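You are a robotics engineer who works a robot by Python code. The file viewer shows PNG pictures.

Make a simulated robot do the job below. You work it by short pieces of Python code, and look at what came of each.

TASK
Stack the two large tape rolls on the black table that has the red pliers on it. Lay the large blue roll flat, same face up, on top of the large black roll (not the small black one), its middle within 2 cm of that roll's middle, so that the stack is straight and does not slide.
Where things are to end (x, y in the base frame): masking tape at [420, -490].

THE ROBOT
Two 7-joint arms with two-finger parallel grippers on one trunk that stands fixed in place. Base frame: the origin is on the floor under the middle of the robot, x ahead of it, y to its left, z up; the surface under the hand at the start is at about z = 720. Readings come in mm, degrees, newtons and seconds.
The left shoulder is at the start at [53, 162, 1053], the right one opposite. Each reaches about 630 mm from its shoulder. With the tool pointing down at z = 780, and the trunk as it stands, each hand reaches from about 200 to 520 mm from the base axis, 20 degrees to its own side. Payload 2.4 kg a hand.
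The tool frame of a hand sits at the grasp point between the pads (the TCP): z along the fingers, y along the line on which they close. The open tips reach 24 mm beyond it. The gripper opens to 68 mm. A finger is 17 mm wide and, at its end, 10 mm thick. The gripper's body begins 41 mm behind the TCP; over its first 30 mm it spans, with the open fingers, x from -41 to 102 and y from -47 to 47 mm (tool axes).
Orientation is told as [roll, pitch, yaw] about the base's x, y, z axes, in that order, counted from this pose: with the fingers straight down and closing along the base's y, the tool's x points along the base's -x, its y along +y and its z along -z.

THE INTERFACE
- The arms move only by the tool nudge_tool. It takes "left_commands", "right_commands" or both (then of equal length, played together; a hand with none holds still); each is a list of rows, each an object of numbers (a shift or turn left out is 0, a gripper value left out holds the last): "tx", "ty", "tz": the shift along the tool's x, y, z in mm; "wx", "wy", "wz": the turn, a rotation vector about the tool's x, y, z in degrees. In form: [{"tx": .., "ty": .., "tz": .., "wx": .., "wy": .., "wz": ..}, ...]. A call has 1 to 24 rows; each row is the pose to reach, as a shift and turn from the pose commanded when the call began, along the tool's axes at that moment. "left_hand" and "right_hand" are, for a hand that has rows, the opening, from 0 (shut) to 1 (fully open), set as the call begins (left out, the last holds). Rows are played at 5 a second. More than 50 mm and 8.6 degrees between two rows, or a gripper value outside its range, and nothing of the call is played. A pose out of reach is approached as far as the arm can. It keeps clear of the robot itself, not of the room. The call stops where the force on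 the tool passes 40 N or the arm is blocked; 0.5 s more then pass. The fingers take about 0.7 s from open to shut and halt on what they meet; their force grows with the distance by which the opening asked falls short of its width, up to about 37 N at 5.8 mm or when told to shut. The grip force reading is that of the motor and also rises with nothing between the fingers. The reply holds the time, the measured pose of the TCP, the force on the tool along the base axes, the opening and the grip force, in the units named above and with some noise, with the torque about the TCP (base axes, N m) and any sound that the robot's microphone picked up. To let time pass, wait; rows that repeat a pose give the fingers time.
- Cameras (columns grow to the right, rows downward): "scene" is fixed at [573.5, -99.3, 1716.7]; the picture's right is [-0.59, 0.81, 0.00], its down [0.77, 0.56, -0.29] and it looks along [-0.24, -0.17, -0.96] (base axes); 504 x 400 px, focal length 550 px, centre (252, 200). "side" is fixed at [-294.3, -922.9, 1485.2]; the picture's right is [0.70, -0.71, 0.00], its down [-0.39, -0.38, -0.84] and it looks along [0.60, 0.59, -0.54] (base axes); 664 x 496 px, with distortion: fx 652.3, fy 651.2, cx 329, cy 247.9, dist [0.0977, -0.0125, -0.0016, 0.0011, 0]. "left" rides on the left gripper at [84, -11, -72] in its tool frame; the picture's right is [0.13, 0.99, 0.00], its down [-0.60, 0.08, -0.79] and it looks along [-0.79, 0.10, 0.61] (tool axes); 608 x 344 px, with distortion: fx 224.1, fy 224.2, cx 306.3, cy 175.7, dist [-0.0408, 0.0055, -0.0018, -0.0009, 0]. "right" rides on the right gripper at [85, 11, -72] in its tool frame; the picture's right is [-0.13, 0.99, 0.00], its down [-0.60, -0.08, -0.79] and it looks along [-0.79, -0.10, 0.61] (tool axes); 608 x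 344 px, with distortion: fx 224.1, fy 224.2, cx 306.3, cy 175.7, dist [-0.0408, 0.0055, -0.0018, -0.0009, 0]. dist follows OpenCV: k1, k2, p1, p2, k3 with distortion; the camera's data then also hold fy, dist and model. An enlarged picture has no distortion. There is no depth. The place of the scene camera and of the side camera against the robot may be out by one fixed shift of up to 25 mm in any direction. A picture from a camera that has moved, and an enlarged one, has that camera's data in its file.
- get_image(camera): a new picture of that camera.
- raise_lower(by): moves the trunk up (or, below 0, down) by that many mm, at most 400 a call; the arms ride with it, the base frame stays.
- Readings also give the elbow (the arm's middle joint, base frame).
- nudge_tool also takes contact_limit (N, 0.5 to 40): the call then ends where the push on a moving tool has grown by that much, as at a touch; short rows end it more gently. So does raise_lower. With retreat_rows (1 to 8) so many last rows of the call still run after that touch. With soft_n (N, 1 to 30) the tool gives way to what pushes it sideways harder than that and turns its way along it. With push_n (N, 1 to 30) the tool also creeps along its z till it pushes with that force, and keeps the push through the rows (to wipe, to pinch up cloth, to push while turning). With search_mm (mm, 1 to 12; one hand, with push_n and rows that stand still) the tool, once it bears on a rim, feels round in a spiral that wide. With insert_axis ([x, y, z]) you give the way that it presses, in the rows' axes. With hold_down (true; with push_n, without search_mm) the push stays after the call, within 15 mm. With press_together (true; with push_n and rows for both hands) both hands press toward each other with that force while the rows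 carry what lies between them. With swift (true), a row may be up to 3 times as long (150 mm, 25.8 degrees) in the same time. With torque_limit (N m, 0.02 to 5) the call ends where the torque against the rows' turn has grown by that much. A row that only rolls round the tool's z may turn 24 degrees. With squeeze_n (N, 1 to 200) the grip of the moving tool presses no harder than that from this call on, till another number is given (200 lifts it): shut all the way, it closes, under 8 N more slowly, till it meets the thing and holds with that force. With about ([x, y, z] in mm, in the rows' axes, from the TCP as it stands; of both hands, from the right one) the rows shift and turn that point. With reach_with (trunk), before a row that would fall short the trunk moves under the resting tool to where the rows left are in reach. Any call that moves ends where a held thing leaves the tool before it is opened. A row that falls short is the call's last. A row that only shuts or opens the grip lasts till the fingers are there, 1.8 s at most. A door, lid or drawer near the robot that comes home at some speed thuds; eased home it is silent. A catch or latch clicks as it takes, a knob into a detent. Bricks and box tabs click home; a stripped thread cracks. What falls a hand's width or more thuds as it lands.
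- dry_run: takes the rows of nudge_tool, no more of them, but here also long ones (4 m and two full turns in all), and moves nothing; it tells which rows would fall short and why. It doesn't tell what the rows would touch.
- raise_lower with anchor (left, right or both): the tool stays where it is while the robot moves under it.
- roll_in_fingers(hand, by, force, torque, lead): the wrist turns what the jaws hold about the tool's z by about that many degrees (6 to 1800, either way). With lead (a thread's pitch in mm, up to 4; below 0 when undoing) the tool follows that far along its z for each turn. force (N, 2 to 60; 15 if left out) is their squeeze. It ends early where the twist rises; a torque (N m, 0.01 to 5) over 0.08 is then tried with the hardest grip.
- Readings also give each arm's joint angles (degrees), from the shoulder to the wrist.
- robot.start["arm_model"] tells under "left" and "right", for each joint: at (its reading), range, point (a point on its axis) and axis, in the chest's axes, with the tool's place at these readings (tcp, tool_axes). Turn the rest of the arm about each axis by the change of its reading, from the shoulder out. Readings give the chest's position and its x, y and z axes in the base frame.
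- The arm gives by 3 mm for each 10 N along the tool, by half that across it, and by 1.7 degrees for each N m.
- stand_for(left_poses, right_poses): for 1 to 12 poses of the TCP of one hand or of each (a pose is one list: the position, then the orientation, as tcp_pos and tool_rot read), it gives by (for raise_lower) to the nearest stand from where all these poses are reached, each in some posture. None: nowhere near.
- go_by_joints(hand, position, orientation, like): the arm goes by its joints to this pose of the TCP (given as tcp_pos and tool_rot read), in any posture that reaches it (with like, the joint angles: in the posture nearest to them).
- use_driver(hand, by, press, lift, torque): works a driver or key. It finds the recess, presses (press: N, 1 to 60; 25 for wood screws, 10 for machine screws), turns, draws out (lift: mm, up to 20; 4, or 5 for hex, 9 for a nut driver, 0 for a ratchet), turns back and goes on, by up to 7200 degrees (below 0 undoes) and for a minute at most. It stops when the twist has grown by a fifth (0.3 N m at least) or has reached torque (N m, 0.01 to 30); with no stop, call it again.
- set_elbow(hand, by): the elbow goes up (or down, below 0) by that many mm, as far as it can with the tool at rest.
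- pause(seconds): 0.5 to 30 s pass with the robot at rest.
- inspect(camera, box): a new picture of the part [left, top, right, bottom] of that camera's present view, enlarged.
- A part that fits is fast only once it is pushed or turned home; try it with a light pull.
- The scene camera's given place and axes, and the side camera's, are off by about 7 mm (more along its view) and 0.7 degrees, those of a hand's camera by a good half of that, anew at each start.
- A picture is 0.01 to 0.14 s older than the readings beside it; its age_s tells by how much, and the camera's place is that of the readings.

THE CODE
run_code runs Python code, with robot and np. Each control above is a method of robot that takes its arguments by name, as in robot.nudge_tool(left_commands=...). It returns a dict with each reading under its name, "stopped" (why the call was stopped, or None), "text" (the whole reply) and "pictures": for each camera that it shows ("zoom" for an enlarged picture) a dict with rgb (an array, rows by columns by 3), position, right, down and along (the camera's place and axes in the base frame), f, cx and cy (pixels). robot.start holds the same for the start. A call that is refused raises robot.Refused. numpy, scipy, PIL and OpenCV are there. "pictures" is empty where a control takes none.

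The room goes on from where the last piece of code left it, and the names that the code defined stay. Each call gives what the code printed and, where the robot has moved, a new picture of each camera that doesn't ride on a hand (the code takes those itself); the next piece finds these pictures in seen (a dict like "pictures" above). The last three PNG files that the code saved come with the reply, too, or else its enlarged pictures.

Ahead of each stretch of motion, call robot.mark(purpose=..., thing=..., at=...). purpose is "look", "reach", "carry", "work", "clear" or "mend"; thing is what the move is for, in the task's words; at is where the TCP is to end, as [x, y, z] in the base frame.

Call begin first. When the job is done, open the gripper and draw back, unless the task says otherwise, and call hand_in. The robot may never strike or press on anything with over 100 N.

Request:
begin()

```text
The code runs in /workdir/runs/start0.
t: 0.0
left_tcp_pos: [405.1, 251.5, 900.0]
left_tool_rot: [-0.1, -0.1, 0.0]
left_wrist_force: [-0.1, -0.1, 0.2]
left_moment: [-0.03, -0.01, 0.01]
left_width: 68.0
left_gripper_force: 0.0
left_joint angles: [86.9, 56.5, -70.9, 90.7, 84.0, -99.8, 32.7]
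left_elbow: [204.8, 346.8, 1032.6]
right_tcp_pos: [220.4, -242.5, 983.6]
right_tool_rot: [-0.1, 0.1, 0.2]
right_wrist_force: [-0.7, -0.4, -0.1]
right_moment: [0.01, 0.0, -0.02]
right_width: 67.9
right_gripper_force: 0.1
right_joint angles: [54.6, 83.2, -13.1, 140.7, 114.5, -114.5, 59.6]
right_elbow: [97.6, -395.6, 1045.9]
trunk travel left (down, up): [-268.0, 581.0]
chest position: [37.7, 0.2, 1054.9]
chest axes: [[0.9903, 0.0002, -0.1388], [-0.0002, 1.0, 0.0002], [0.1388, -0.0002, 0.9903]]
at 0 s; pictures: scene, side
```

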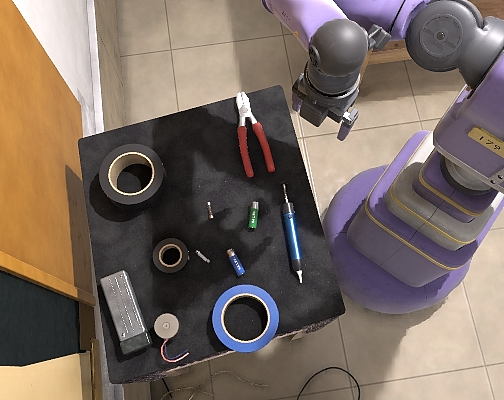

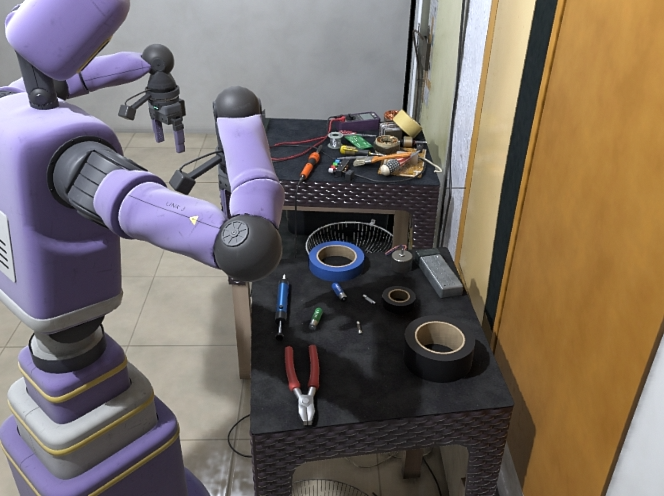

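```python
from PIL import Image
import cv2
print(robot.start.keys())
print(robot.start['arm_model'])
for k,v in robot.start['pictures'].items():
    print(k,{a:b for a,b in v.items() if a!='rgb'})
Z={}
Z['sb']=robot.inspect(camera='scene',box=[200,272,290,362])['pictures']['zoom']
Z['sk']=robot.inspect(camera='scene',box=[86,130,176,220])['pictures']['zoom']
Z['sa']=robot.inspect(camera='scene',box=[60,70,370,400])['pictures']['zoom']
for k,v in Z.items():
    print(k,v['rgb'].shape,{a:b for a,b in v.items() if a!='rgb'})
    Image.fromarray(v['rgb']).save(k+'.png')
```

```text
dict_keys(['stopped', 'text', 't', 'left_tcp_pos', 'left_tool_rot', 'left_wrist_force', 'left_moment', 'left_width', 'left_gripper_force', 'left_joint angles', 'left_elbow', 'right_tcp_pos', 'right_tool_rot', 'right_wrist_force', 'right_moment', 'right_width', 'right_gripper_force', 'right_joint angles', 'right_elbow', 'trunk travel left (down, up)', 'chest position', 'chest axes', 'pictures', 'arm_model'])
{'left': {'at': [86.91, 56.5, -70.92, 90.69, 83.97, -99.83, 32.68], 'range': [[-66.0, 170.0], [-23.0, 147.0], [-147.0, 147.0], [2.0, 144.0], [-164.0, 164.0], [-115.0, 115.0], [-172.0, 172.0]], 'point': [[15.4, 101.3, -0.2], [15.4, 162.5, -0.2], [54.9, 222.3, -2.1], [168.3, 348.3, 0.8], [239.2, 332.4, 20.5], [358.8, 252.6, 63.7], [366.7, 252.5, 9.3]], 'axis': [[0.0, -1.0, 0.0002], [0.0494, 0.0002, 0.9988], [-0.5513, -0.8339, 0.0275], [0.2255, -0.1806, -0.9573], [-0.7966, 0.5315, -0.2879], [-0.5341, -0.8419, -0.0767], [-0.1431, 0.0006, 0.9897]], 'slides': [False, False, False, False, False, False, False], 'tcp': [382.6, 252.5, -100.5], 'tool_axes': [[-0.9897, -0.0004, -0.1431], [-0.0003, 1.0, -0.0007], [0.1431, -0.0006, -0.9897]]}, 'right': {'at': [54.64, 83.21, -13.09, 140.72, 114.52, -114.53,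 59.61], 'range': [[-66.0, 170.0], [-23.0, 147.0], [-147.0, 147.0], [2.0, 144.0], [-164.0, 164.0], [-115.0, 115.0], [-172.0, 172.0]], 'point': [[15.3, -100.9, -0.1], [15.3, -162.0, -0.1], [22.3, -233.3, -5.0], [58.0, -398.8, 1.2], [102.7, -359.2, 47.2], [162.2, -241.3, 118.5], [170.0, -241.4, 64.0]], 'axis': [[0.0, -1.0, 0.0002], [-0.5751, -0.0002, -0.8181], [0.0966, -0.993, -0.0677], [-0.661, -0.1149, 0.7416], [0.3963, 0.7857, 0.475], [0.8541, -0.5053, 0.1233], [0.1419, -0.0017, -0.9899]], 'slides': [False, False, False, False, False, False, False], 'tcp': [185.7, -241.5, -45.8], 'tool_axes': [[-0.9899, -0.0007, -0.1419], [-0.0005, 1.0, -0.0017], [0.1419, -0.0017, -0.9899]]}}
scene {'position': array([ 573.5,  -99.3, 1716.7]), 'right': array([-0.5903,  0.8072,  0.    ]), 'down': array([ 0.7719,  0.5645, -0.2923]), 'along': array([-0.236 , -0.1725, -0.9563]), 'f': 549.5, 'cx': 252.0, 'cy': 200.0, 'age_s': 0.09}
right {'position': array([ 135.1, -231.2, 1056.3]), 'right': array([ 0.1272,  0.9918, -0.0012]), 'down': array([ 0.6055, -0.0767,  0.7922]), 'along': array([ 0.7856, -0.1014, -0.6104]), 'f': 224.1, 'cx': 306.3, 'cy': 175.7, 'fy': 224.2, 'dist': array([-0.0408,  0.0055, -0.0018, -0.0009,  0.    ]), 'model': 'radial', 'age_s': 0.088}
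left {'position': array([322.7, 240.2, 972. ]), 'right': array([-0.1298,  0.9915,  0.0015]), 'down': array([0.6037, 0.0778, 0.7935]), 'along': array([ 0.7866,  0.1038, -0.6086]), 'f': 224.1, 'cx': 306.3, 'cy': 175.7, 'fy': 224.2, 'dist': array([-0.0408,  0.0055, -0.0018, -0.0009,  0.    ]), 'model': 'radial', 'age_s': 0.086}
side {'position': array([-294.3, -922.9, 1485.2]), 'right': array([ 0.7004, -0.7137,  0.    ]), 'down': array([-0.3883, -0.381 , -0.8391]), 'along': array([ 0.5989,  0.5877, -0.544 ]), 'f': 652.3, 'cx': 329.0, 'cy': 247.9, 'fy': 651.2, 'dist': array([ 0.0977, -0.0125, -0.0016,  0.0011,  0.    ]), 'model': 'radial', 'age_s': 0.087}
sb (400, 504, 3) {'position': array([ 573.5,  -99.3, 1716.7]), 'right': array([-0.5903,  0.8072,  0.    ]), 'down': array([ 0.7719,  0.5645, -0.2923]), 'along': array([-0.236 , -0.1725, -0.9563]), 'f': 2442.2, 'cx': 283.1, 'cy': -320.0, 'age_s': 0.09}
sk (400, 504, 3) {'position': array([ 573.5,  -99.3, 1716.7]), 'right': array([-0.5903,  0.8072,  0.    ]), 'down': array([ 0.7719,  0.5645, -0.2923]), 'along': array([-0.236 , -0.1725, -0.9563]), 'f': 2442.2, 'cx': 789.8, 'cy': 311.1, 'age_s': 0.09}
sa (400, 504, 3) {'position': array([ 573.5,  -99.3, 1716.7]), 'right': array([-0.5903,  0.8072,  0.    ]), 'down': array([ 0.7719,  0.5645, -0.2923]), 'along': array([-0.236 , -0.1725, -0.9563]), 'f': 666.1, 'cx': 296.8, 'cy': 157.6, 'age_s': 0.09}
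at 0 s; pictures: sb.png, sk.png, sa.png
```

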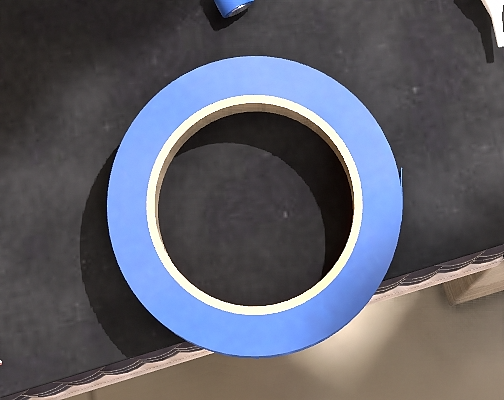

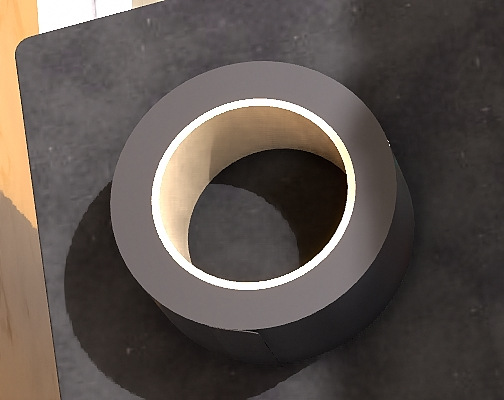

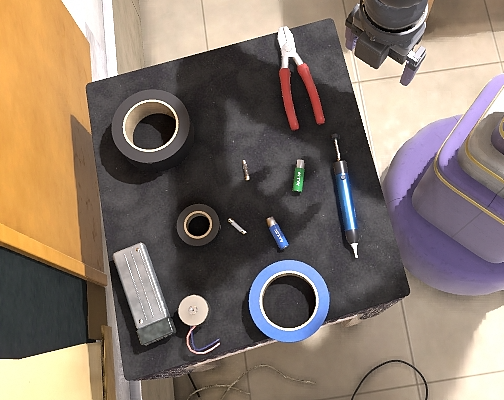

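```python
Z['db']=robot.inspect(camera='side',box=[286,222,386,297])['pictures']['zoom']
Z['dk']=robot.inspect(camera='side',box=[385,310,495,392])['pictures']['zoom']
Z['r0']=robot.get_image(camera='right')['pictures']['right']
for k in ['db','dk','r0']:
    v=Z[k]
    print(k,v['rgb'].shape,{a:b for a,b in v.items() if a!='rgb'})
    Image.fromarray(v['rgb']).save(k+'.png')
```

```text
db (498, 664, 3) {'position': array([-294.3, -922.9, 1485.2]), 'right': array([ 0.7004, -0.7137,  0.    ]), 'down': array([-0.3883, -0.381 , -0.8391]), 'along': array([ 0.5989,  0.5877, -0.544 ]), 'f': 4325.3, 'cx': 285.7, 'cy': 172.0, 'age_s': 0.087}
dk (498, 664, 3) {'position': array([-294.3, -922.9, 1485.2]), 'right': array([ 0.7004, -0.7137,  0.    ]), 'down': array([-0.3883, -0.381 , -0.8391]), 'along': array([ 0.5989,  0.5877, -0.544 ]), 'f': 3966.0, 'cx': -338.3, 'cy': -375.9, 'age_s': 0.087}
r0 (344, 608, 3) {'position': array([ 135.1, -231.2, 1056.3]), 'right': array([ 0.1272,  0.9918, -0.0012]), 'down': array([ 0.6055, -0.0767,  0.7922]), 'along': array([ 0.7856, -0.1014, -0.6104]), 'f': 224.1, 'cx': 306.3, 'cy': 175.7, 'fy': 224.2, 'dist': array([-0.0408,  0.0055, -0.0018, -0.0009,  0.    ]), 'model': 'radial', 'age_s': 0.088}
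at 0 s; pictures: db.png, dk.png, r0.png
```

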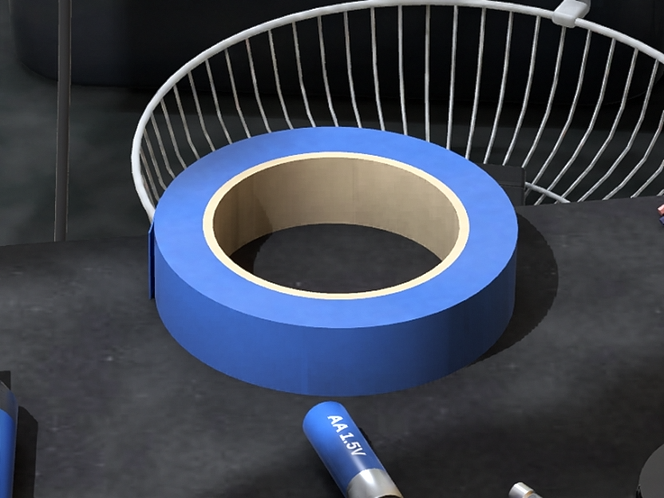

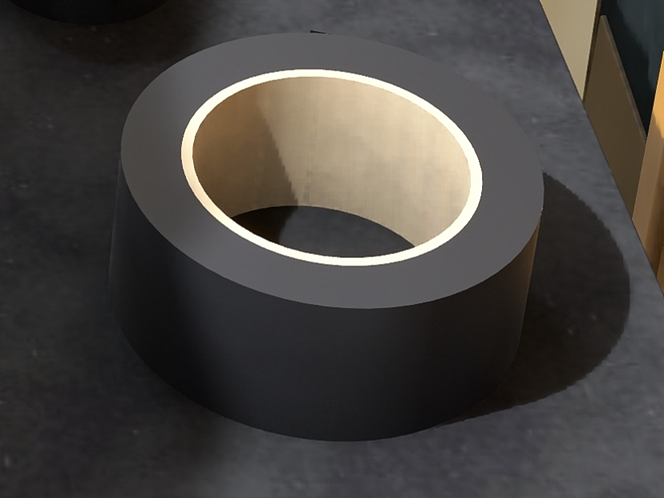

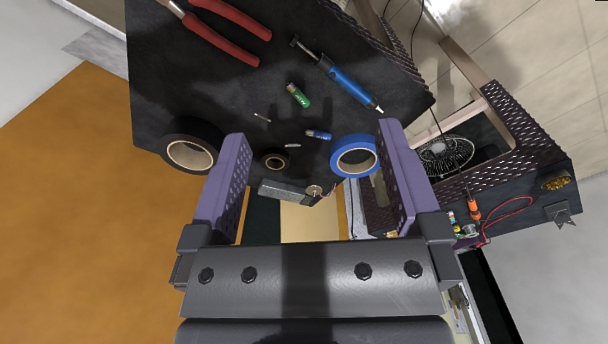

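```python
def ray(c,u,v):
    u=np.atleast_1d(np.array(u,float));v=np.atleast_1d(np.array(v,float))
    if 'dist' in c:
        K=np.array([[c['f'],0,c['cx']],[0,c['fy'],c['cy']],[0,0,1]])
        p=cv2.undistortPoints(np.stack([u,v],1)[:,None],K,np.array(c['dist']))[:,0]
        x,y=p.T
    else:
        x=(u-c['cx'])/c['f'];y=(v-c['cy'])/c['f']
    d=x[:,None]*c['right']+y[:,None]*c['down']+c['along']
    return d/np.linalg.norm(d,axis=1)[:,None]
def onz(c,u,v,z):
    d=ray(c,u,v);p=np.array(c['position'])
    return p+d*((z-p[2])/d[:,2])[:,None]
def proj(c,P):
    P=np.atleast_2d(P)-c['position']
    q=np.stack([P@c['right'],P@c['down'],P@c['along']],1)
    if 'dist' in c:
        K=np.array([[c['f'],0,c['cx']],[0,c['fy'],c['cy']],[0,0,1]])
        return cv2.projectPoints(q,np.zeros(3),np.zeros(3),K,np.array(c['dist']))[0][:,0]
    return np.stack([q[:,0]/q[:,2]*c['f']+c['cx'],q[:,1]/q[:,2]*c['f']+c['cy']],1)
def tri(obs):
    A=np.zeros((3,3));b=np.zeros(3)
    for c,u,v in obs:
        d=ray(c,u,v)[0];M=np.eye(3)-np.outer(d,d);A+=M;b+=M@c['position']
    P=np.linalg.solve(A,b)
    return P,[float(np.linalg.norm(np.cross(P-c['position'],ray(c,u,v)[0]))) for c,u,v in obs]
Z['rb']=robot.inspect(camera='right',box=[318,123,396,187])['pictures']['zoom']
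Z['rk']=robot.inspect(camera='right',box=[150,105,236,185])['pictures']['zoom']
for k in ['rb','rk']:
    v=Z[k]
    print(k,v['rgb'].shape,{a:b for a,b in v.items() if a!='rgb'})
    Image.fromarray(v['rgb']).save(k+'.png')
print('blue',tri([(Z['sb'],254.5,205),(Z['db'],336,225)]))
print('black',tri([(Z['sk'],253.5,194),(Z['dk'],332,167)]))
```

```text
rb (346, 608, 3) {'position': array([ 135.1, -231.2, 1056.3]), 'right': array([ 0.1272,  0.9918, -0.0012]), 'down': array([ 0.6055, -0.0767,  0.7922]), 'along': array([ 0.7856, -0.1014, -0.6104]), 'f': 1201.7, 'cx': 29.9, 'cy': 284.1, 'age_s': 0.088}
rk (346, 608, 3) {'position': array([ 135.1, -231.2, 1056.3]), 'right': array([ 0.1272,  0.9918, -0.0012]), 'down': array([ 0.6055, -0.0767,  0.7922]), 'along': array([ 0.7856, -0.1014, -0.6104]), 'f': 948.8, 'cx': 790.7, 'cy': 304.4, 'age_s': 0.088}
blue (array([ 512.03650114, -155.8651328 ,  744.24102265]), [1.7439910662549756, 1.7439910662551266])
black (array([ 427.82824108, -475.04647385,  771.22774081]), [2.901293651033662, 2.9012936510336504])
at 0 s; pictures: rb.png, rk.png
```

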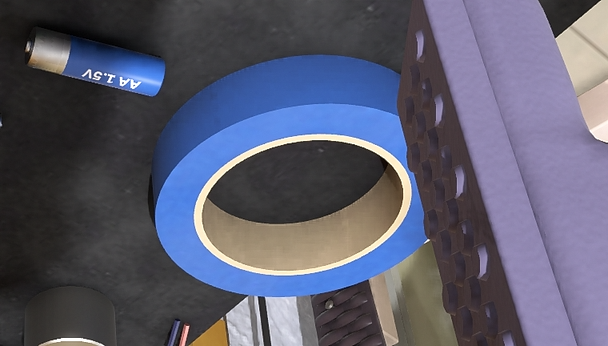

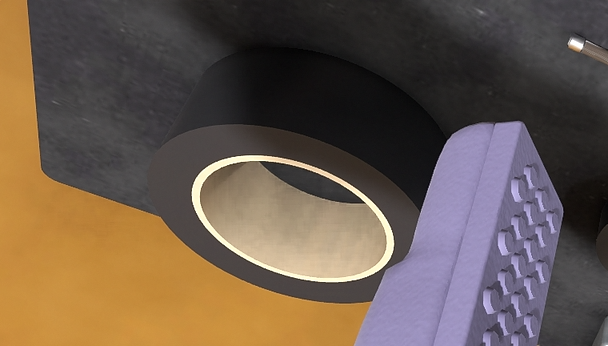

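```python
from scipy.optimize import least_squares
from scipy import ndimage as ni
def edge_ring(c,ctr,fn,rmin=20,rmax=220,n=180):
    # outermost edge of connected cream region
    pass
def core_contour(c,seed,blue=False,thr=None):
    im=c['rgb'].astype(float)
    if blue: m=(im[...,0]>0.80*im[...,2])&(im[...,0]>(thr or 150))
    else: m=(im[...,0]>(thr or 170))&(im[...,1]>(thr or 170)-20)
    lab,n=ni.label(m)
    l=lab[seed[1],seed[0]]
    assert l>0
    cs,_=cv2.findContours((lab==l).astype(np.uint8),cv2.RETR_EXTERNAL,cv2.CHAIN_APPROX_NONE)
    p=max(cs,key=len)[:,0].astype(float)
    h=cv2.convexHull(p.astype(np.float32))
    keep=np.array([abs(cv2.pointPolygonTest(h,tuple(map(float,q)),True))<1.5 for q in p])
    return p[keep]+0.5
def circ(P):
    A=np.c_[2*P[:,0],2*P[:,1],np.ones(len(P))];s=np.linalg.lstsq(A,(P[:,:2]**2).sum(1),rcond=None)[0]
    r=np.sqrt(s[2]+s[0]**2+s[1]**2)
    return np.round([s[0],s[1],r,np.std(np.hypot(P[:,0]-s[0],P[:,1]-s[1]))],2)
C={}
for k,seed,b in [('sb',(254,99),1),('db',(336,155),1),('rb',(199,214),1),('sk',(254,102),0),('dk',(332,262),0),('rk',(197,195),0)]:
    try:
        C[k]=core_contour(Z[k],seed,b)
        for z in ([740,745,750] if b else [765,770,775]):
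            print(k,z,len(C[k]),circ(onz(Z[k],*C[k].T,z)))
    except Exception as e: print(k,repr(e))
```

```text
sb 740 616 [ 5.1250e+02 -1.5772e+02  4.2250e+01  1.1000e-01]
sb 745 616 [ 5.1281e+02 -1.5743e+02  4.2030e+01  1.1000e-01]
sb 750 616 [ 5.1312e+02 -1.5713e+02  4.1820e+01  1.1000e-01]
db 740 608 [ 5.1588e+02 -1.4974e+02  4.1150e+01  2.4000e-01]
db 745 608 [ 5.1044e+02 -1.5493e+02  4.0880e+01  2.4000e-01]
db 750 608 [ 5.0501e+02 -1.6012e+02  4.0600e+01  2.4000e-01]
rb 740 515 [ 5.0754e+02 -1.7007e+02  4.2350e+01  1.7000e-01]
rb 745 515 [ 5.0165e+02 -1.7104e+02  4.1680e+01  1.7000e-01]
rb 750 515 [ 4.9576e+02 -1.7200e+02  4.1010e+01  1.7000e-01]
sk 765 559 [ 4.2835e+02 -4.8012e+02  4.1930e+01  1.3000e-01]
sk 770 559 [ 4.2912e+02 -4.7811e+02  4.1710e+01  1.3000e-01]
sk 775 559 [ 4.2988e+02 -4.7611e+02  4.1490e+01  1.3000e-01]
dk 765 716 [ 4.3232e+02 -4.6855e+02  4.0920e+01  1.9000e-01]
dk 770 716 [ 4.2727e+02 -4.7170e+02  4.0640e+01  1.9000e-01]
dk 775 716 [ 4.2223e+02 -4.7486e+02  4.0350e+01  1.9000e-01]
rk 765 469 [ 4.2233e+02 -4.9455e+02  4.1900e+01  2.2000e-01]
rk 770 469 [ 4.1740e+02 -4.9003e+02  4.1180e+01  2.2000e-01]
rk 775 469 [ 4.1247e+02 -4.8551e+02  4.0460e+01  2.2000e-01]
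at 0 s; pictures: none, as the robot has not moved
```

```python
np.set_printoptions(suppress=True,precision=2)
from scipy.spatial.transform import Rotation as Rot
R0=np.diag([-1.,1,-1])
def Rof(rpy): return Rot.from_euler('xyz',rpy,degrees=True).as_matrix()@R0
# sizes
print('blue outer',circ(onz(Z['sb'],[107,402,254,254],[204,204,56,354],744)))
print('blue inner',circ(onz(Z['sb'],[156,353,254,254],[205,205,103,306],744)))
print('blue outer side',circ(onz(Z['db'],[154,518,336,336],[226,226,127,327],744)))
print('black outer',circ(onz(Z['sk'],[111,396,258,250],[200,186,61,329],768)))
def height(c,top,bot,z):
    P=onz(c,*top,z)[0];d=ray(c,*bot)[0];p=c['position']
    t=np.linalg.norm(P[:2]-p[:2])/np.linalg.norm(d[:2]);return z-(p+d*t)[2]
print('h blue',height(Z['db'],(336,327),(335,396),744),'h black',height(Z['dk'],(362,308),(347,441),770))
for yaw in [35,48,60,75,90]:
    u=np.array([-np.sin(np.radians(yaw)),np.cos(np.radians(yaw))])
    g=[*(np.array([502,-171])+48*u),748,0,0,yaw]
    p=[*(np.array([420,-490])+48*u),796,0,0,yaw]
    p2=list(p);p2[2]=850
    r=robot.stand_for(right_poses=[[float(x) for x in q] for q in (g,p,p2)])
    print(yaw,np.array(g),np.array(p),r['text'])
```

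```text
blue outer [ 512.42 -157.73   57.4     0.25]
blue inner [ 512.69 -157.53   38.72    0.22]
blue outer side [ 511.68 -153.77   56.02    0.25]
black outer [ 428.68 -479.     58.65    0.01]
h blue 25.401508386258797 h black 47.7744286428574
35 [ 474.47 -131.68  748.      0.      0.     35.  ] [ 392.47 -450.68  796.      0.      0.     35.  ] by: -100.0
48 [ 466.33 -138.88  748.      0.      0.     48.  ] [ 384.33 -457.88  796.      0.      0.     48.  ] by: -100.0
60 [ 460.43 -147.    748.      0.      0.     60.  ] [ 378.43 -466.    796.      0.      0.     60.  ] by: -100.0
75 [ 455.64 -158.58  748.      0.      0.     75.  ] [ 373.64 -477.58  796.      0.      0.     75.  ] by: None
90 [ 454. -171.  748.    0.    0.   90.] [ 372. -490.  796.    0.    0.   90.] by: None
at 0 s; pictures: scene, side
```

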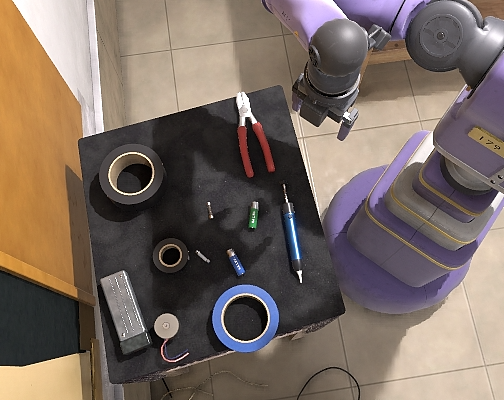

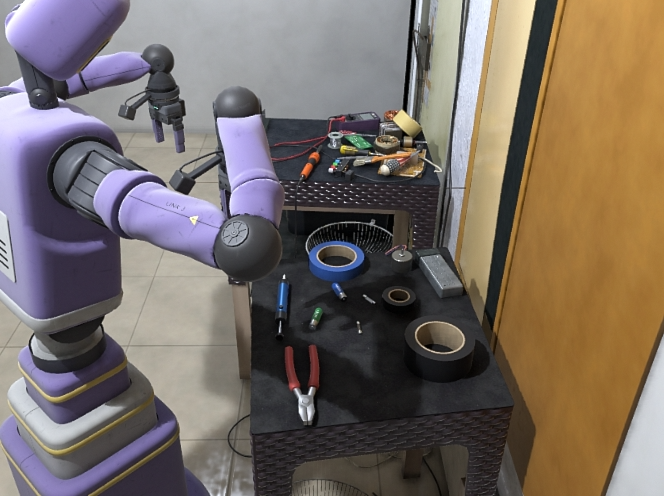

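```python
cmd={'p':np.array(robot.start['right_tcp_pos'],float),'R':Rof([0,0,0])}
def row(p,R,base=None):
    b=base or cmd
    t=b['R'].T@(np.array(p,float)-b['p']);w=Rot.from_matrix(b['R'].T@R).as_rotvec(degrees=True)
    return dict(zip(['tx','ty','tz','wx','wy','wz'],map(float,[*t,*w])))
for yaw in [40,48]:
    u=np.array([-np.sin(np.radians(yaw)),np.cos(np.radians(yaw))])
    g=np.array([502,-171])+48*u;p=np.array([420,-490])+48*u
    R=Rof([0,0,yaw])
    r=robot.dry_run(right_commands=[row([*g,820],R),row([*g,748],R),row([*g,830],R),row([*p,830],R),row([*p,796],R),row([*p,860],R)])
    print(yaw,r['text'])
S=robot.start['pictures']['side']
print('table 2',onz(S,[228,440,425,265],[183,184,120,118],720))
print('table 1',onz(S,[251,513,447,255],[436,403,247,262],720))
print(proj(S,[[405,251,720],[405,251,876]]))
l=robot.get_image(camera='left')['pictures']['left'];Image.fromarray(l['rgb']).save('l.png')
print(proj(l,[[405,251,720]]))
```

```text
40 every row is in reach
48 every row is in reach
table 2 [[ 584.91  299.09  720.  ]
 [ 956.73  -88.25  720.  ]
 [1268.74  199.05  720.  ]
 [ 937.02  562.7   720.  ]]
table 1 [[ 100.15 -373.59  720.  ]
 [ 430.61 -614.05  720.  ]
 [ 728.49 -275.12  720.  ]
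 [ 401.39  -24.06  720.  ]]
[[179.44 214.92]
 [170.22 153.22]]
[[305.85  25.02]]
at 0 s; pictures: scene, side, l.png
```

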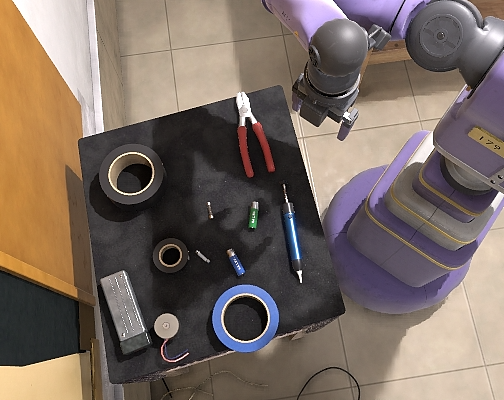

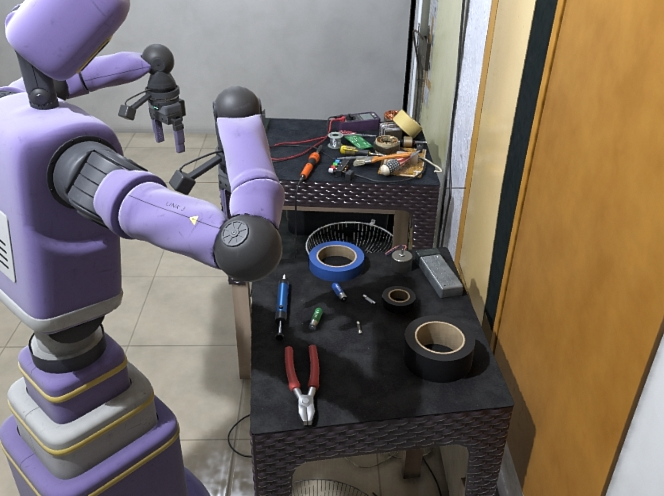

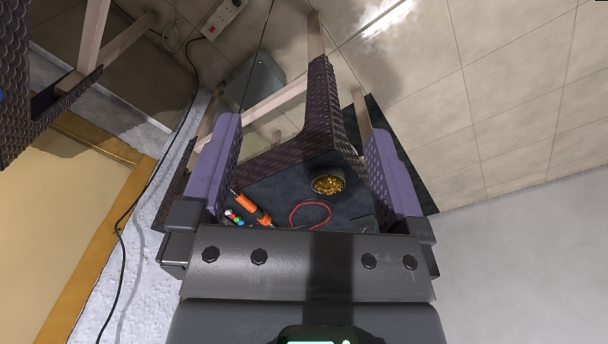

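```python
yaw=48
u=np.array([-np.sin(np.radians(yaw)),np.cos(np.radians(yaw))]);R=Rof([0,0,yaw])
for ex in [0,5,10,15,20,30]:
    g=np.array([502+ex,-171])+48*u;p=np.array([420,-490])+(48-ex)*u
    r=robot.dry_run(right_commands=[row([*g,820],R),row([*g,746],R),row([*g,830],R),row([*p,830],R),row([*p,792],R),row([*p,860],R)])
    print(ex,r['text'])
```

```text
0 every row is in reach
5 every row is in reach
10 every row is in reach
15 right hand would fall short: row 5 (row 5: the arm is stretched; short by 20.0 mm and 0.0 degrees; another posture of the arm reaches the last pose; with reach_with the robot looks for a place from which the rows are in reach)
20 right hand would fall short: row 4, 5, 6 (row 4: the arm is stretched; short by 8.0 mm and 0.0 degrees; another posture of the arm reaches the last pose; with reach_with the robot looks for a place from which the rows are in reach)
30 right hand would fall short: row 4, 5, 6 (row 4: the arm is stretched; short by 30.0 mm and 0.0 degrees; the last pose is in reach with the trunk moved by -100.0 mm; with reach_with the robot looks for a place from which the rows are in reach)
at 0 s; pictures: scene, side
```

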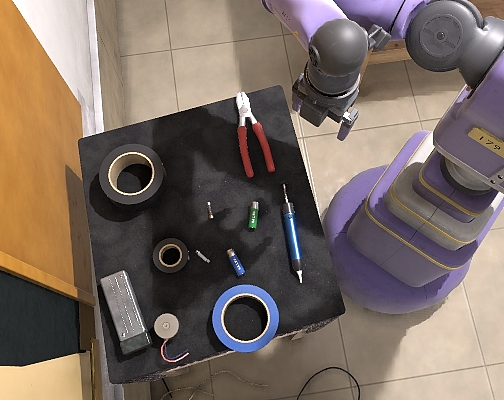

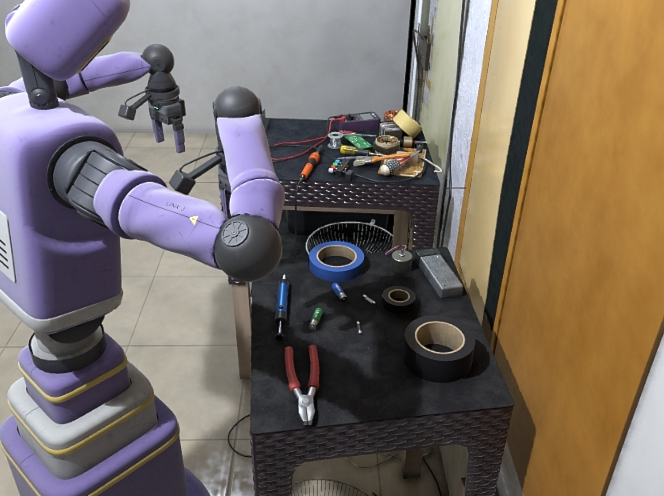

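```python
from scipy.spatial.transform import Slerp
from math import comb
def bez(pts,n=400):
    pts=np.array(pts,float);k=len(pts)-1;t=np.linspace(0,1,n)[:,None]
    return sum(comb(k,i)*t**i*(1-t)**(k-i)*pts[i] for i in range(k+1))
def rows_along(curve,R1,n):
    s=np.r_[0,np.cumsum(np.linalg.norm(np.diff(curve,axis=0),axis=1))];s/=s[-1]
    sl=Slerp([0,1],Rot.from_matrix([cmd['R'],R1]))
    out=[]
    for i in range(1,n+1):
        t=i/n;e=t*t*(3-2*t)
        p=[np.interp(e,s,curve[:,j]) for j in range(3)]
        out.append(row(p,sl(min(e,1)).as_matrix()))
    return out
print('pump tip',onz(robot.start['pictures']['scene'],300,283,730)+[-9,-12,0])
g=np.array([502.5,-170])+48*u
end=np.array([*g,805.])
rows=rows_along(bez([cmd['p'],[*g,900],end]),R,14)
d=robot.dry_run(right_commands=rows);print(d['text'])
if 'every row' in d['text']:
    robot.mark(purpose='reach',thing='large blue roll',at=[float(g[0]),float(g[1]),748.0])
    r=robot.nudge_tool(right_commands=rows,right_hand=0.66)
    print(r['text'],r['stopped'])
    cmd={'p':end,'R':R}
    Z['r1']=robot.get_image(camera='right')['pictures']['right']
    Image.fromarray(Z['r1']['rgb']).resize((1216,688),Image.LANCZOS).save('r1.png')
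```

```text
pump tip [[ 395.88 -127.79  730.  ]]
every row is in reach
t: 3.4
left_tcp_pos: [406.3, 253.3, 900.7]
left_tool_rot: [-0.1, 0.0, 0.0]
left_wrist_force: [0.1, 0.2, -0.2]
left_moment: [0.02, -0.01, -0.01]
left_width: 68.0
left_gripper_force: 0.0
left_joint angles: [86.8, 56.8, -70.9, 91.2, 84.0, -99.8, 32.9]
left_elbow: [202.5, 348.6, 1032.7]
right_tcp_pos: [466.4, -136.8, 802.3]
right_tool_rot: [0.1, 0.0, 48.2]
right_wrist_force: [-0.1, 1.0, -0.5]
right_moment: [-0.01, 0.03, -0.01]
right_width: 44.8
right_gripper_force: 0.0
right_joint angles: [80.3, 27.1, -78.2, 64.5, 74.4, -86.4, -11.8]
right_elbow: [268.3, -245.3, 992.4]
right joints allow a turn about the tool's z of: [190.0, -160.0]
trunk travel left (down, up): [-268.0, 581.0]
chest position: [39.3, 0.4, 1055.0]
chest axes: [[0.9902, -0.0001, -0.1398], [0.0, 1.0, -0.0007], [0.1398, 0.0007, 0.9902]] None
at 3 s; pictures: scene, side, r1.png
```

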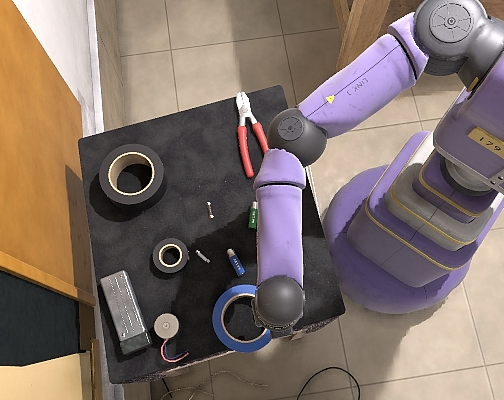

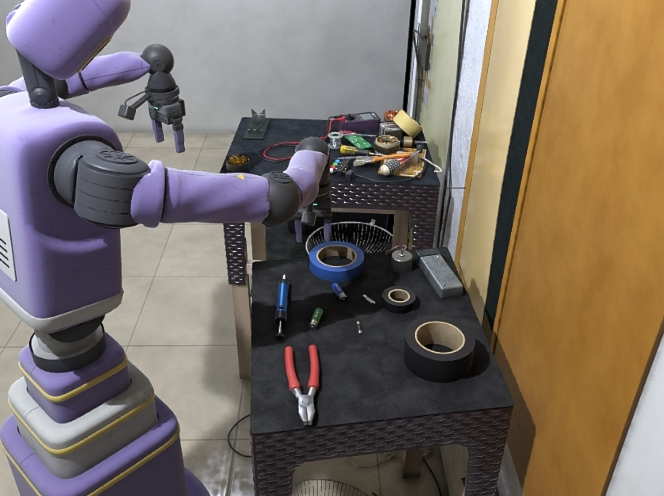

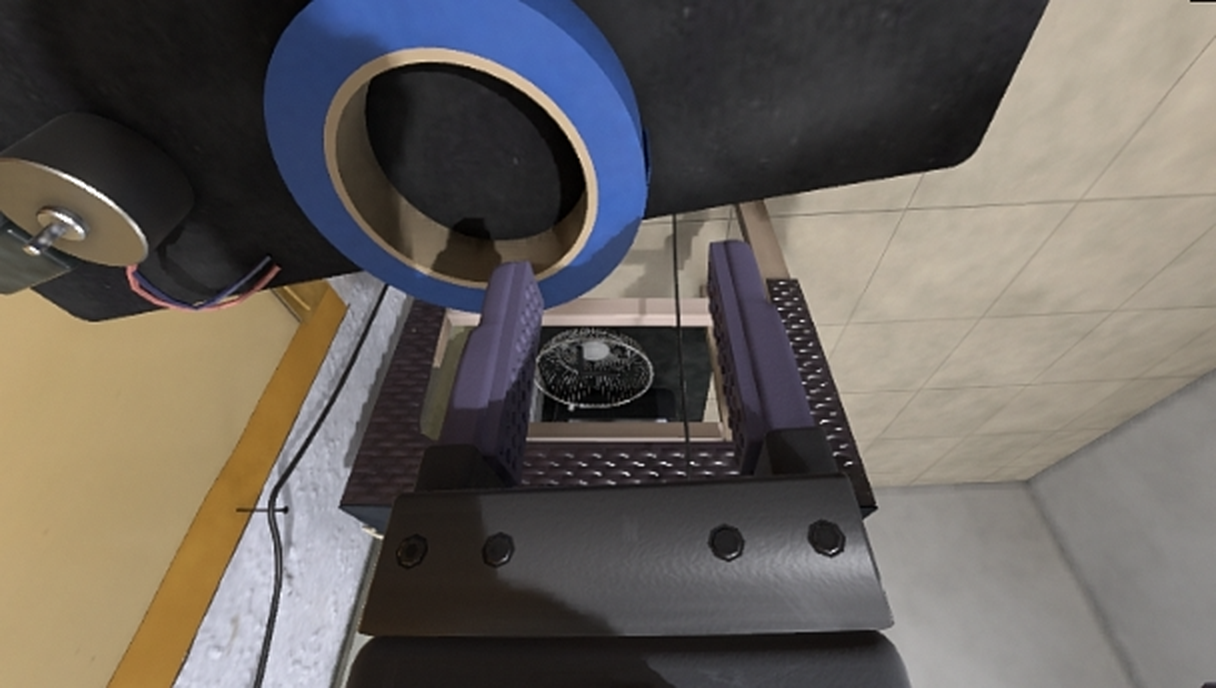

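```python
Z['rb1']=robot.inspect(camera='right',box=[125,0,345,165])['pictures']['zoom']
v=Z['rb1'];print({a:b for a,b in v.items() if a!='rgb'})
Image.fromarray(v['rgb']).save('rb1.png')
print(cmd['p'],r['right_tcp_pos'])
```

```text
{'position': array([ 401.3, -193.1,  876.5]), 'right': array([-0.65,  0.76,  0.  ]), 'down': array([0.46, 0.4 , 0.79]), 'along': array([ 0.6 ,  0.52, -0.61]), 'f': 450.5, 'cx': 453.7, 'cy': 366.9, 'age_s': 0.102}
[ 466.83 -137.88  805.  ] [466.4, -136.8, 802.3]
at 3 s; pictures: rb1.png
```

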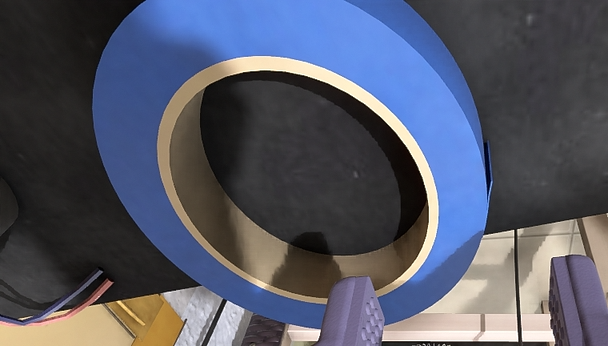

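```python
def blue_inner_edge(c,ctr,rmax=260,n=180):
    im=c['rgb'].astype(float);f=im[...,2]-im[...,0];out=[]
    for a in np.linspace(0,2*np.pi,n,endpoint=False):
        rr=np.arange(20,rmax,0.25);x=ctr[0]+rr*np.cos(a);y=ctr[1]+rr*np.sin(a)
        val=ni.map_coordinates(f,[y-.5,x-.5],order=1,cval=0)
        i=np.where(val>55)[0]
        if len(i) and i[0]>16 and val[i[0]-14:i[0]-6].mean()<-15:
            j=i[0]
            while val[j]>20: j-=1
            out.append((x[j],y[j]))
    return np.array(out)
E1=blue_inner_edge(Z['rb1'],(298,178));E0=blue_inner_edge(Z['rb'],(303,205))
for z in [740,742,744,746,748]:
    print(z,len(E1),circ(onz(Z['rb1'],*E1.T,z)),len(E0),circ(onz(Z['rb'],*E0.T,z)))
for z in [718,720,722]:
    print('bottom inner',z,circ(onz(Z['rb1'],[200,203,222,262,345,385,403],[115,150,196,236,256,247,235],z)))
print('top inner',circ(onz(Z['rb1'],[170,260,428,320,200],[150,70,215,297,232],744)))
print('top outer',circ(onz(Z['rb1'],[93,135,200,487],[100,10,283,200],744)))
```

```text
740 169 [ 501.39 -173.     45.08    0.07] 180 [ 507.54 -170.08   42.33    0.1 ]
742 169 [ 499.93 -173.3    44.42    0.07] 180 [ 505.19 -170.47   42.07    0.1 ]
744 169 [ 498.46 -173.59   43.76    0.07] 180 [ 502.83 -170.86   41.8     0.1 ]
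746 169 [ 496.99 -173.89   43.1     0.07] 180 [ 500.48 -171.24   41.53    0.1 ]
748 169 [ 495.53 -174.18   42.44    0.07] 180 [ 498.12 -171.63   41.26    0.09]
bottom inner 718 [ 501.03 -173.71   39.58    0.67]
bottom inner 720 [ 499.77 -173.95   39.08    0.66]
bottom inner 722 [ 498.51 -174.2    38.58    0.65]
top inner [ 498.09 -173.75   40.29    0.06]
top outer [ 497.96 -173.64   59.49    0.06]
at 3 s; pictures: none, as the robot has not moved
```

```python
Z['f1']=robot.inspect(camera='right',box=[215,110,415,245])['pictures']['zoom']
Z['f2']=robot.inspect(camera='right',box=[235,112,390,175])['pictures']['zoom']
Z['df']=robot.inspect(camera='side',box=[275,195,385,285])['pictures']['zoom']
for k in ['f1','f2','df']:
    v=Z[k];Image.fromarray(v['rgb']).resize((v['rgb'].shape[1]*2,v['rgb'].shape[0]*2),Image.LANCZOS).save(k+'.png')
tp=np.array(r['right_tcp_pos']);Rm=Rof(r['right_tool_rot'])
for k in ['f1','f2','df']:
    v=Z[k];im=np.array(Image.open(k+'.png'))
    for s in (-1,1):
        P=np.array([[8.5,s*22.4,-20],[8.5,s*22.4,24],[-8.5,s*22.4,24],[-8.5,s*22.4,-20]])@Rm.T+tp
        q=proj(v,P)*2
        cv2.polylines(im,[q.round().astype(np.int32)],False,(255,255,0),1)
        P=np.array([[8.5,s*22.4,24],[8.5,s*32.4,24]])@Rm.T+tp
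        cv2.polylines(im,[(proj(v,P)*2).round().astype(np.int32)],False,(0,255,0),1)
        print(k,s,q.tolist())
    Image.fromarray(im).save(k+'.png')
```

```text
f1 -1 [[290.39606043423663, 407.5806909564082], [348.8381756002776, 72.62988067854133], [388.00218990318155, 183.0718309191994], [346.16798762030453, 504.2950272160843]]
f1 1 [[821.8504733313472, 366.84426665960154], [762.8828204939152, 28.051924295382605], [761.6465163314798, 146.84938958057606], [812.8414180618605, 472.9481525130155]]
f2 -1 [[139.52540150991683, 708.9496130847083], [229.59355709784933, 192.7396571531176], [289.9512379186087, 362.9474384671378], [225.47839278961106, 858.0010610186421]]
f2 1 [[958.5771865576362, 646.168610185744], [867.6990977799194, 124.03827117652929], [865.7937657203272, 307.12316734018134], [944.692867186117, 809.6907769036688]]
df -1 [[622.9492653837381, 387.6928197444609], [623.0779909516441, 596.6360072903638], [617.3062323304185, 545.7524955832466], [617.071568277959, 338.1744970336609]]
df 1 [[369.1544173401307, 395.9652280319274], [373.97804330495137, 605.1583515069055], [370.9060834320113, 554.0850326111006], [366.07867477033693, 346.258983914756]]
at 3 s; pictures: f1.png, f2.png, df.png
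```

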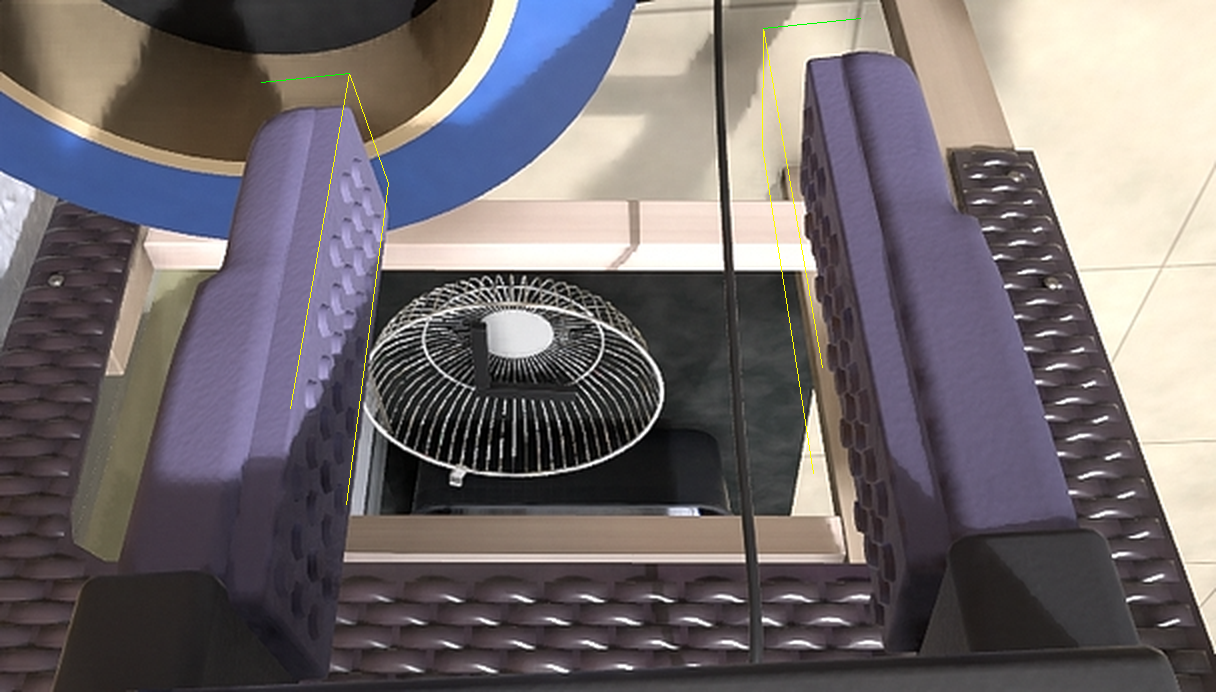

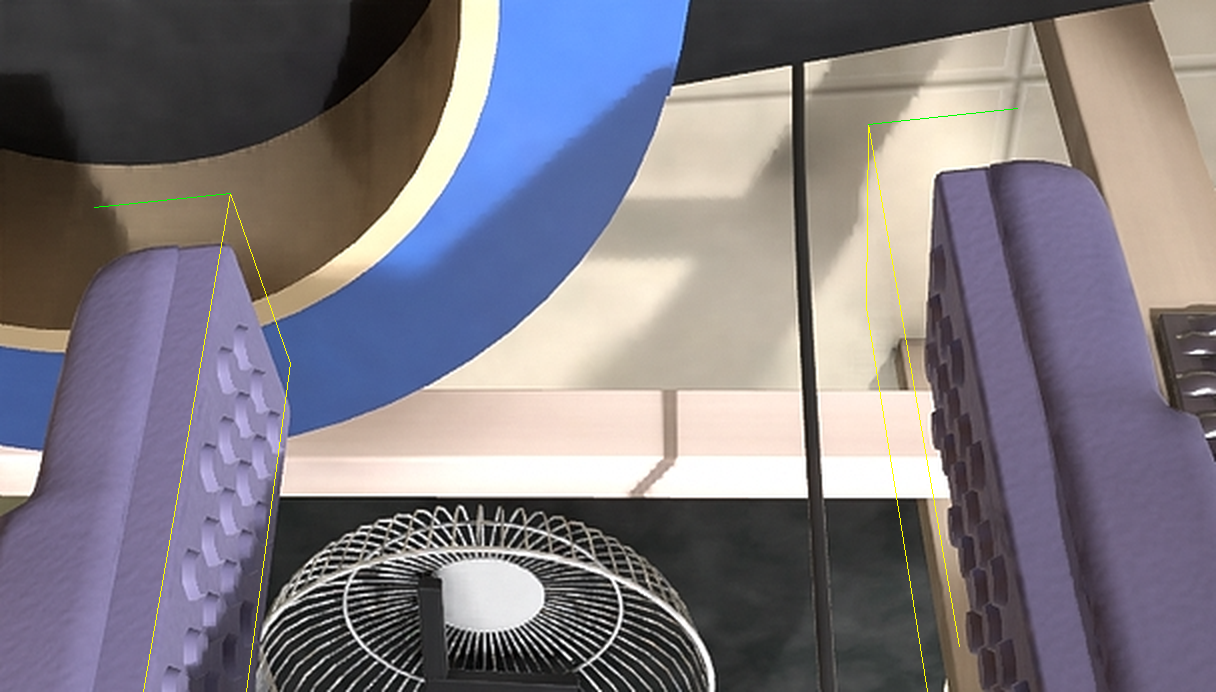

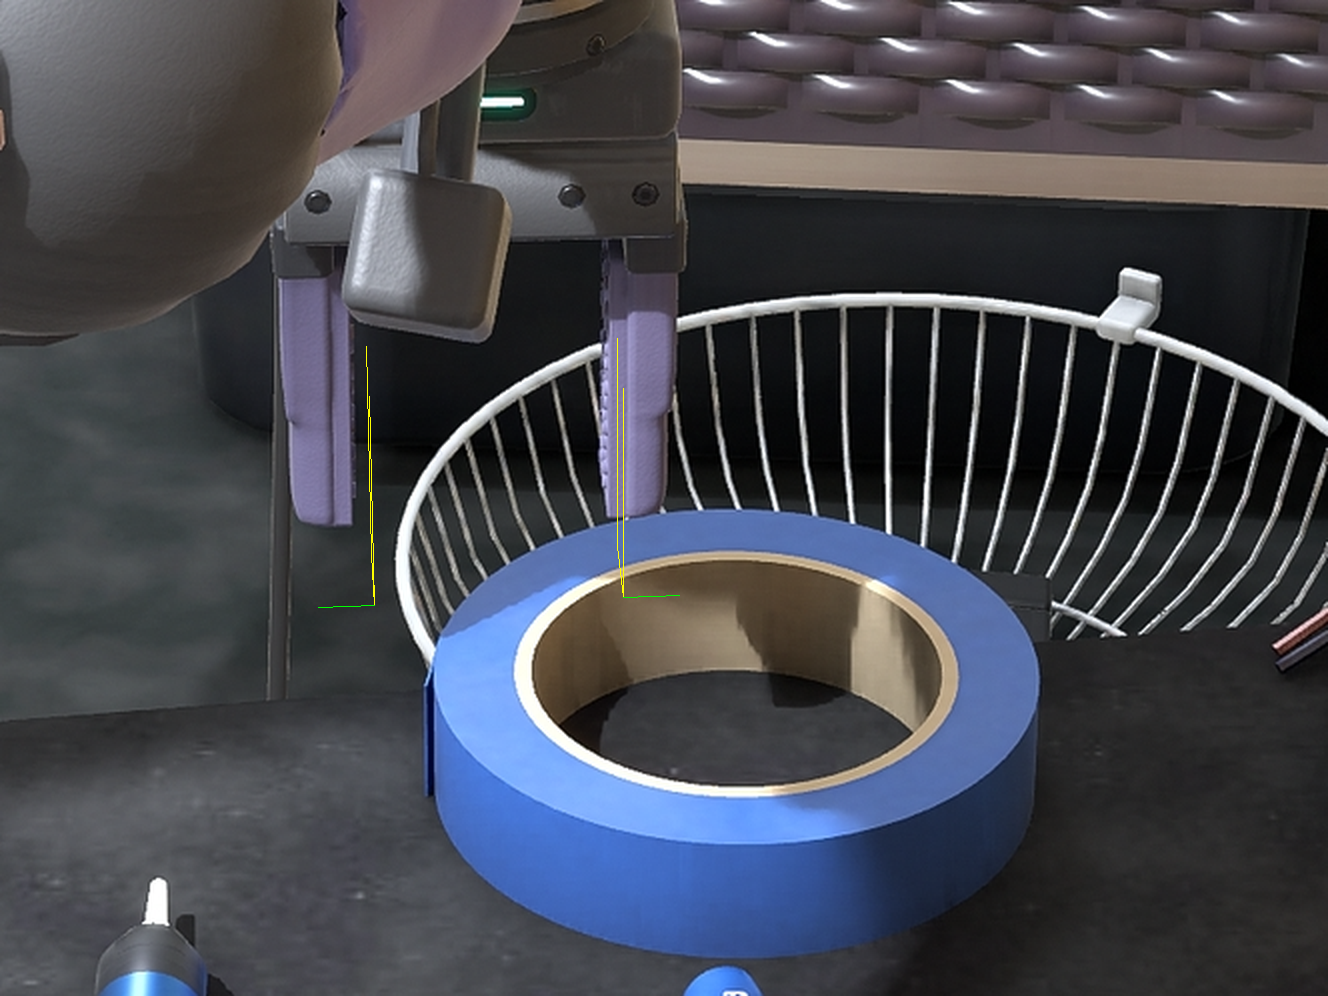

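```python
def adj(c,d,shift=np.zeros(3)):
    A=np.stack([c['right'],c['down'],c['along']],1);B=A@Rot.from_rotvec(d[3:],degrees=True).as_matrix()
    o=dict(c);o['position']=c['position']+A@d[:3]+shift;o['right'],o['down'],o['along']=B.T;return o
rings={'sb':('scene','b',blue_inner_edge(Z['sb'],(254,205))),'db':('side','b',blue_inner_edge(Z['db'],(336,225))),
       'rb':('hand','b',E0),'rb1':('hand','b',E1),'sk':('scene','k',C['sk']),'dk':('side','k',C['dk']),'rk':('hand','k',C['rk'])}
tp1,Rm1=tp.copy(),Rm.copy()
fing=[('f2','hand',-1,8.5,(228,245)),('f2','hand',-1,-8.5,(290,407)),('f2','hand',1,8.5,(936,172)),('df','side',1,8.5,(351,526)),('df','side',-1,8.5,(608,517))]
def cam(x,c,kind):
    if kind=='hand': return adj(c,x[0:6])
    return adj(c,x[6:12] if kind=='scene' else x[12:18],x[18:21])
def res(x):
    o=[x[0:6]/[3,3,6,.4,.4,.4],x[6:12]/[5,5,10,.6,.6,.6],x[12:18]/[5,5,10,.6,.6,.6],x[18:21]/13,[(x[29]-.7)/.5,x[30]/.7]]
    for k,(kind,w,E) in rings.items():
        q=x[21:25] if w=='b' else x[25:29]
        E=E[np.linspace(0,len(E)-1,24).astype(int)]
        P=onz(cam(x,Z[k],kind),*E.T,q[2]);o.append((np.hypot(*(P[:,:2]-q[:2]).T)-q[3])/0.8)
    for k,kind,s,xx,uv in fing:
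        P=Rm1@np.array([xx,s*(22.4+x[29]),24+x[30]])+tp1
        o.append((proj(cam(x,Z[k],kind),P)[0]*2-uv)/(6 if kind=='hand' else 3))
    return np.concatenate(o)
x0=np.zeros(31);x0[21:29]=[500,-171,745,41.3,420,-490,768,41.3]
sol=least_squares(res,x0);X=sol.x
sd=np.sqrt(np.diag(np.linalg.inv(sol.jac.T@sol.jac)))
print(sol.cost,[len(v[2]) for v in rings.values()]);print('hand',X[:6],'scene',X[6:12],'side',X[12:18],'shift',X[18:21])
print('blue',X[21:25],sd[21:25],'black',X[25:29],sd[25:29],X[29:])
c1=cam(X,Z['rb1'],'hand')
print('top inner',circ(onz(c1,[170,260,428,320,200],[150,70,215,297,232],X[23])))
print('top outer',circ(onz(c1,[93,135,200,487],[100,10,283,200],X[23])))
print('h blue',height(cam(X,Z['db'],'side'),(336,327),(335,396),X[23]),'h black',height(cam(X,Z['dk'],'side'),(362,308),(347,441),X[27]))
```

```text
9.94585920400041 [153, 180, 180, 169, 559, 716, 469]
hand [-2.07 -4.82  6.36 -0.13 -0.01 -0.12] scene [-0.25 -1.16 13.98  0.26 -0.11 -0.3 ] side [ 0.17 -0.53 -3.57  0.32  0.13 -0.48] shift [-12.09 -12.87 -14.01]
blue [ 495.3  -175.04  745.35   40.79] [0.77 0.71 1.13 0.16] black [ 415.37 -488.33  768.15   40.64] [1.69 1.37 1.55 0.19] [ 0.97 -0.3 ]
top inner [ 494.99 -175.08   37.66    0.07]
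top outer [ 494.95 -174.95   55.6     0.04]
h blue 25.058045804128597 h black 47.17015153669013
at 3 s; pictures: none, as the robot has not moved
```

```python
off=cmd['p']-tp1
gp=np.array([*(X[21:23]+46.3*u),749.])
end=gp+off
rows=rows_along(bez([cmd['p'],[end[0],end[1],785],end]),R,6)
robot.mark(purpose='reach',thing='large blue roll',at=[float(a) for a in gp])
r=robot.nudge_tool(right_commands=rows)
print(gp,r['stopped'],r['right_tcp_pos'],r['right_tool_rot'],r['right_wrist_force'],r['right_moment'])
cmd={'p':end,'R':R}
Z['r2']=robot.get_image(camera='right')['pictures']['right']
Image.fromarray(Z['r2']['rgb']).resize((1216,688),Image.LANCZOS).save('r2.png')
Z['d2']=robot.inspect(camera='side',box=[275,205,385,295])['pictures']['zoom']
Image.fromarray(Z['d2']['rgb']).save('d2.png')
```

```text
[ 460.89 -144.06  749.  ] None [458.8, -145.7, 750.3] [0.1, 0.1, 48.0] [0.3, 0.3, 1.1] [0.01, 0.0, -0.04]
at 6 s; pictures: scene, side, r2.png, d2.png
```

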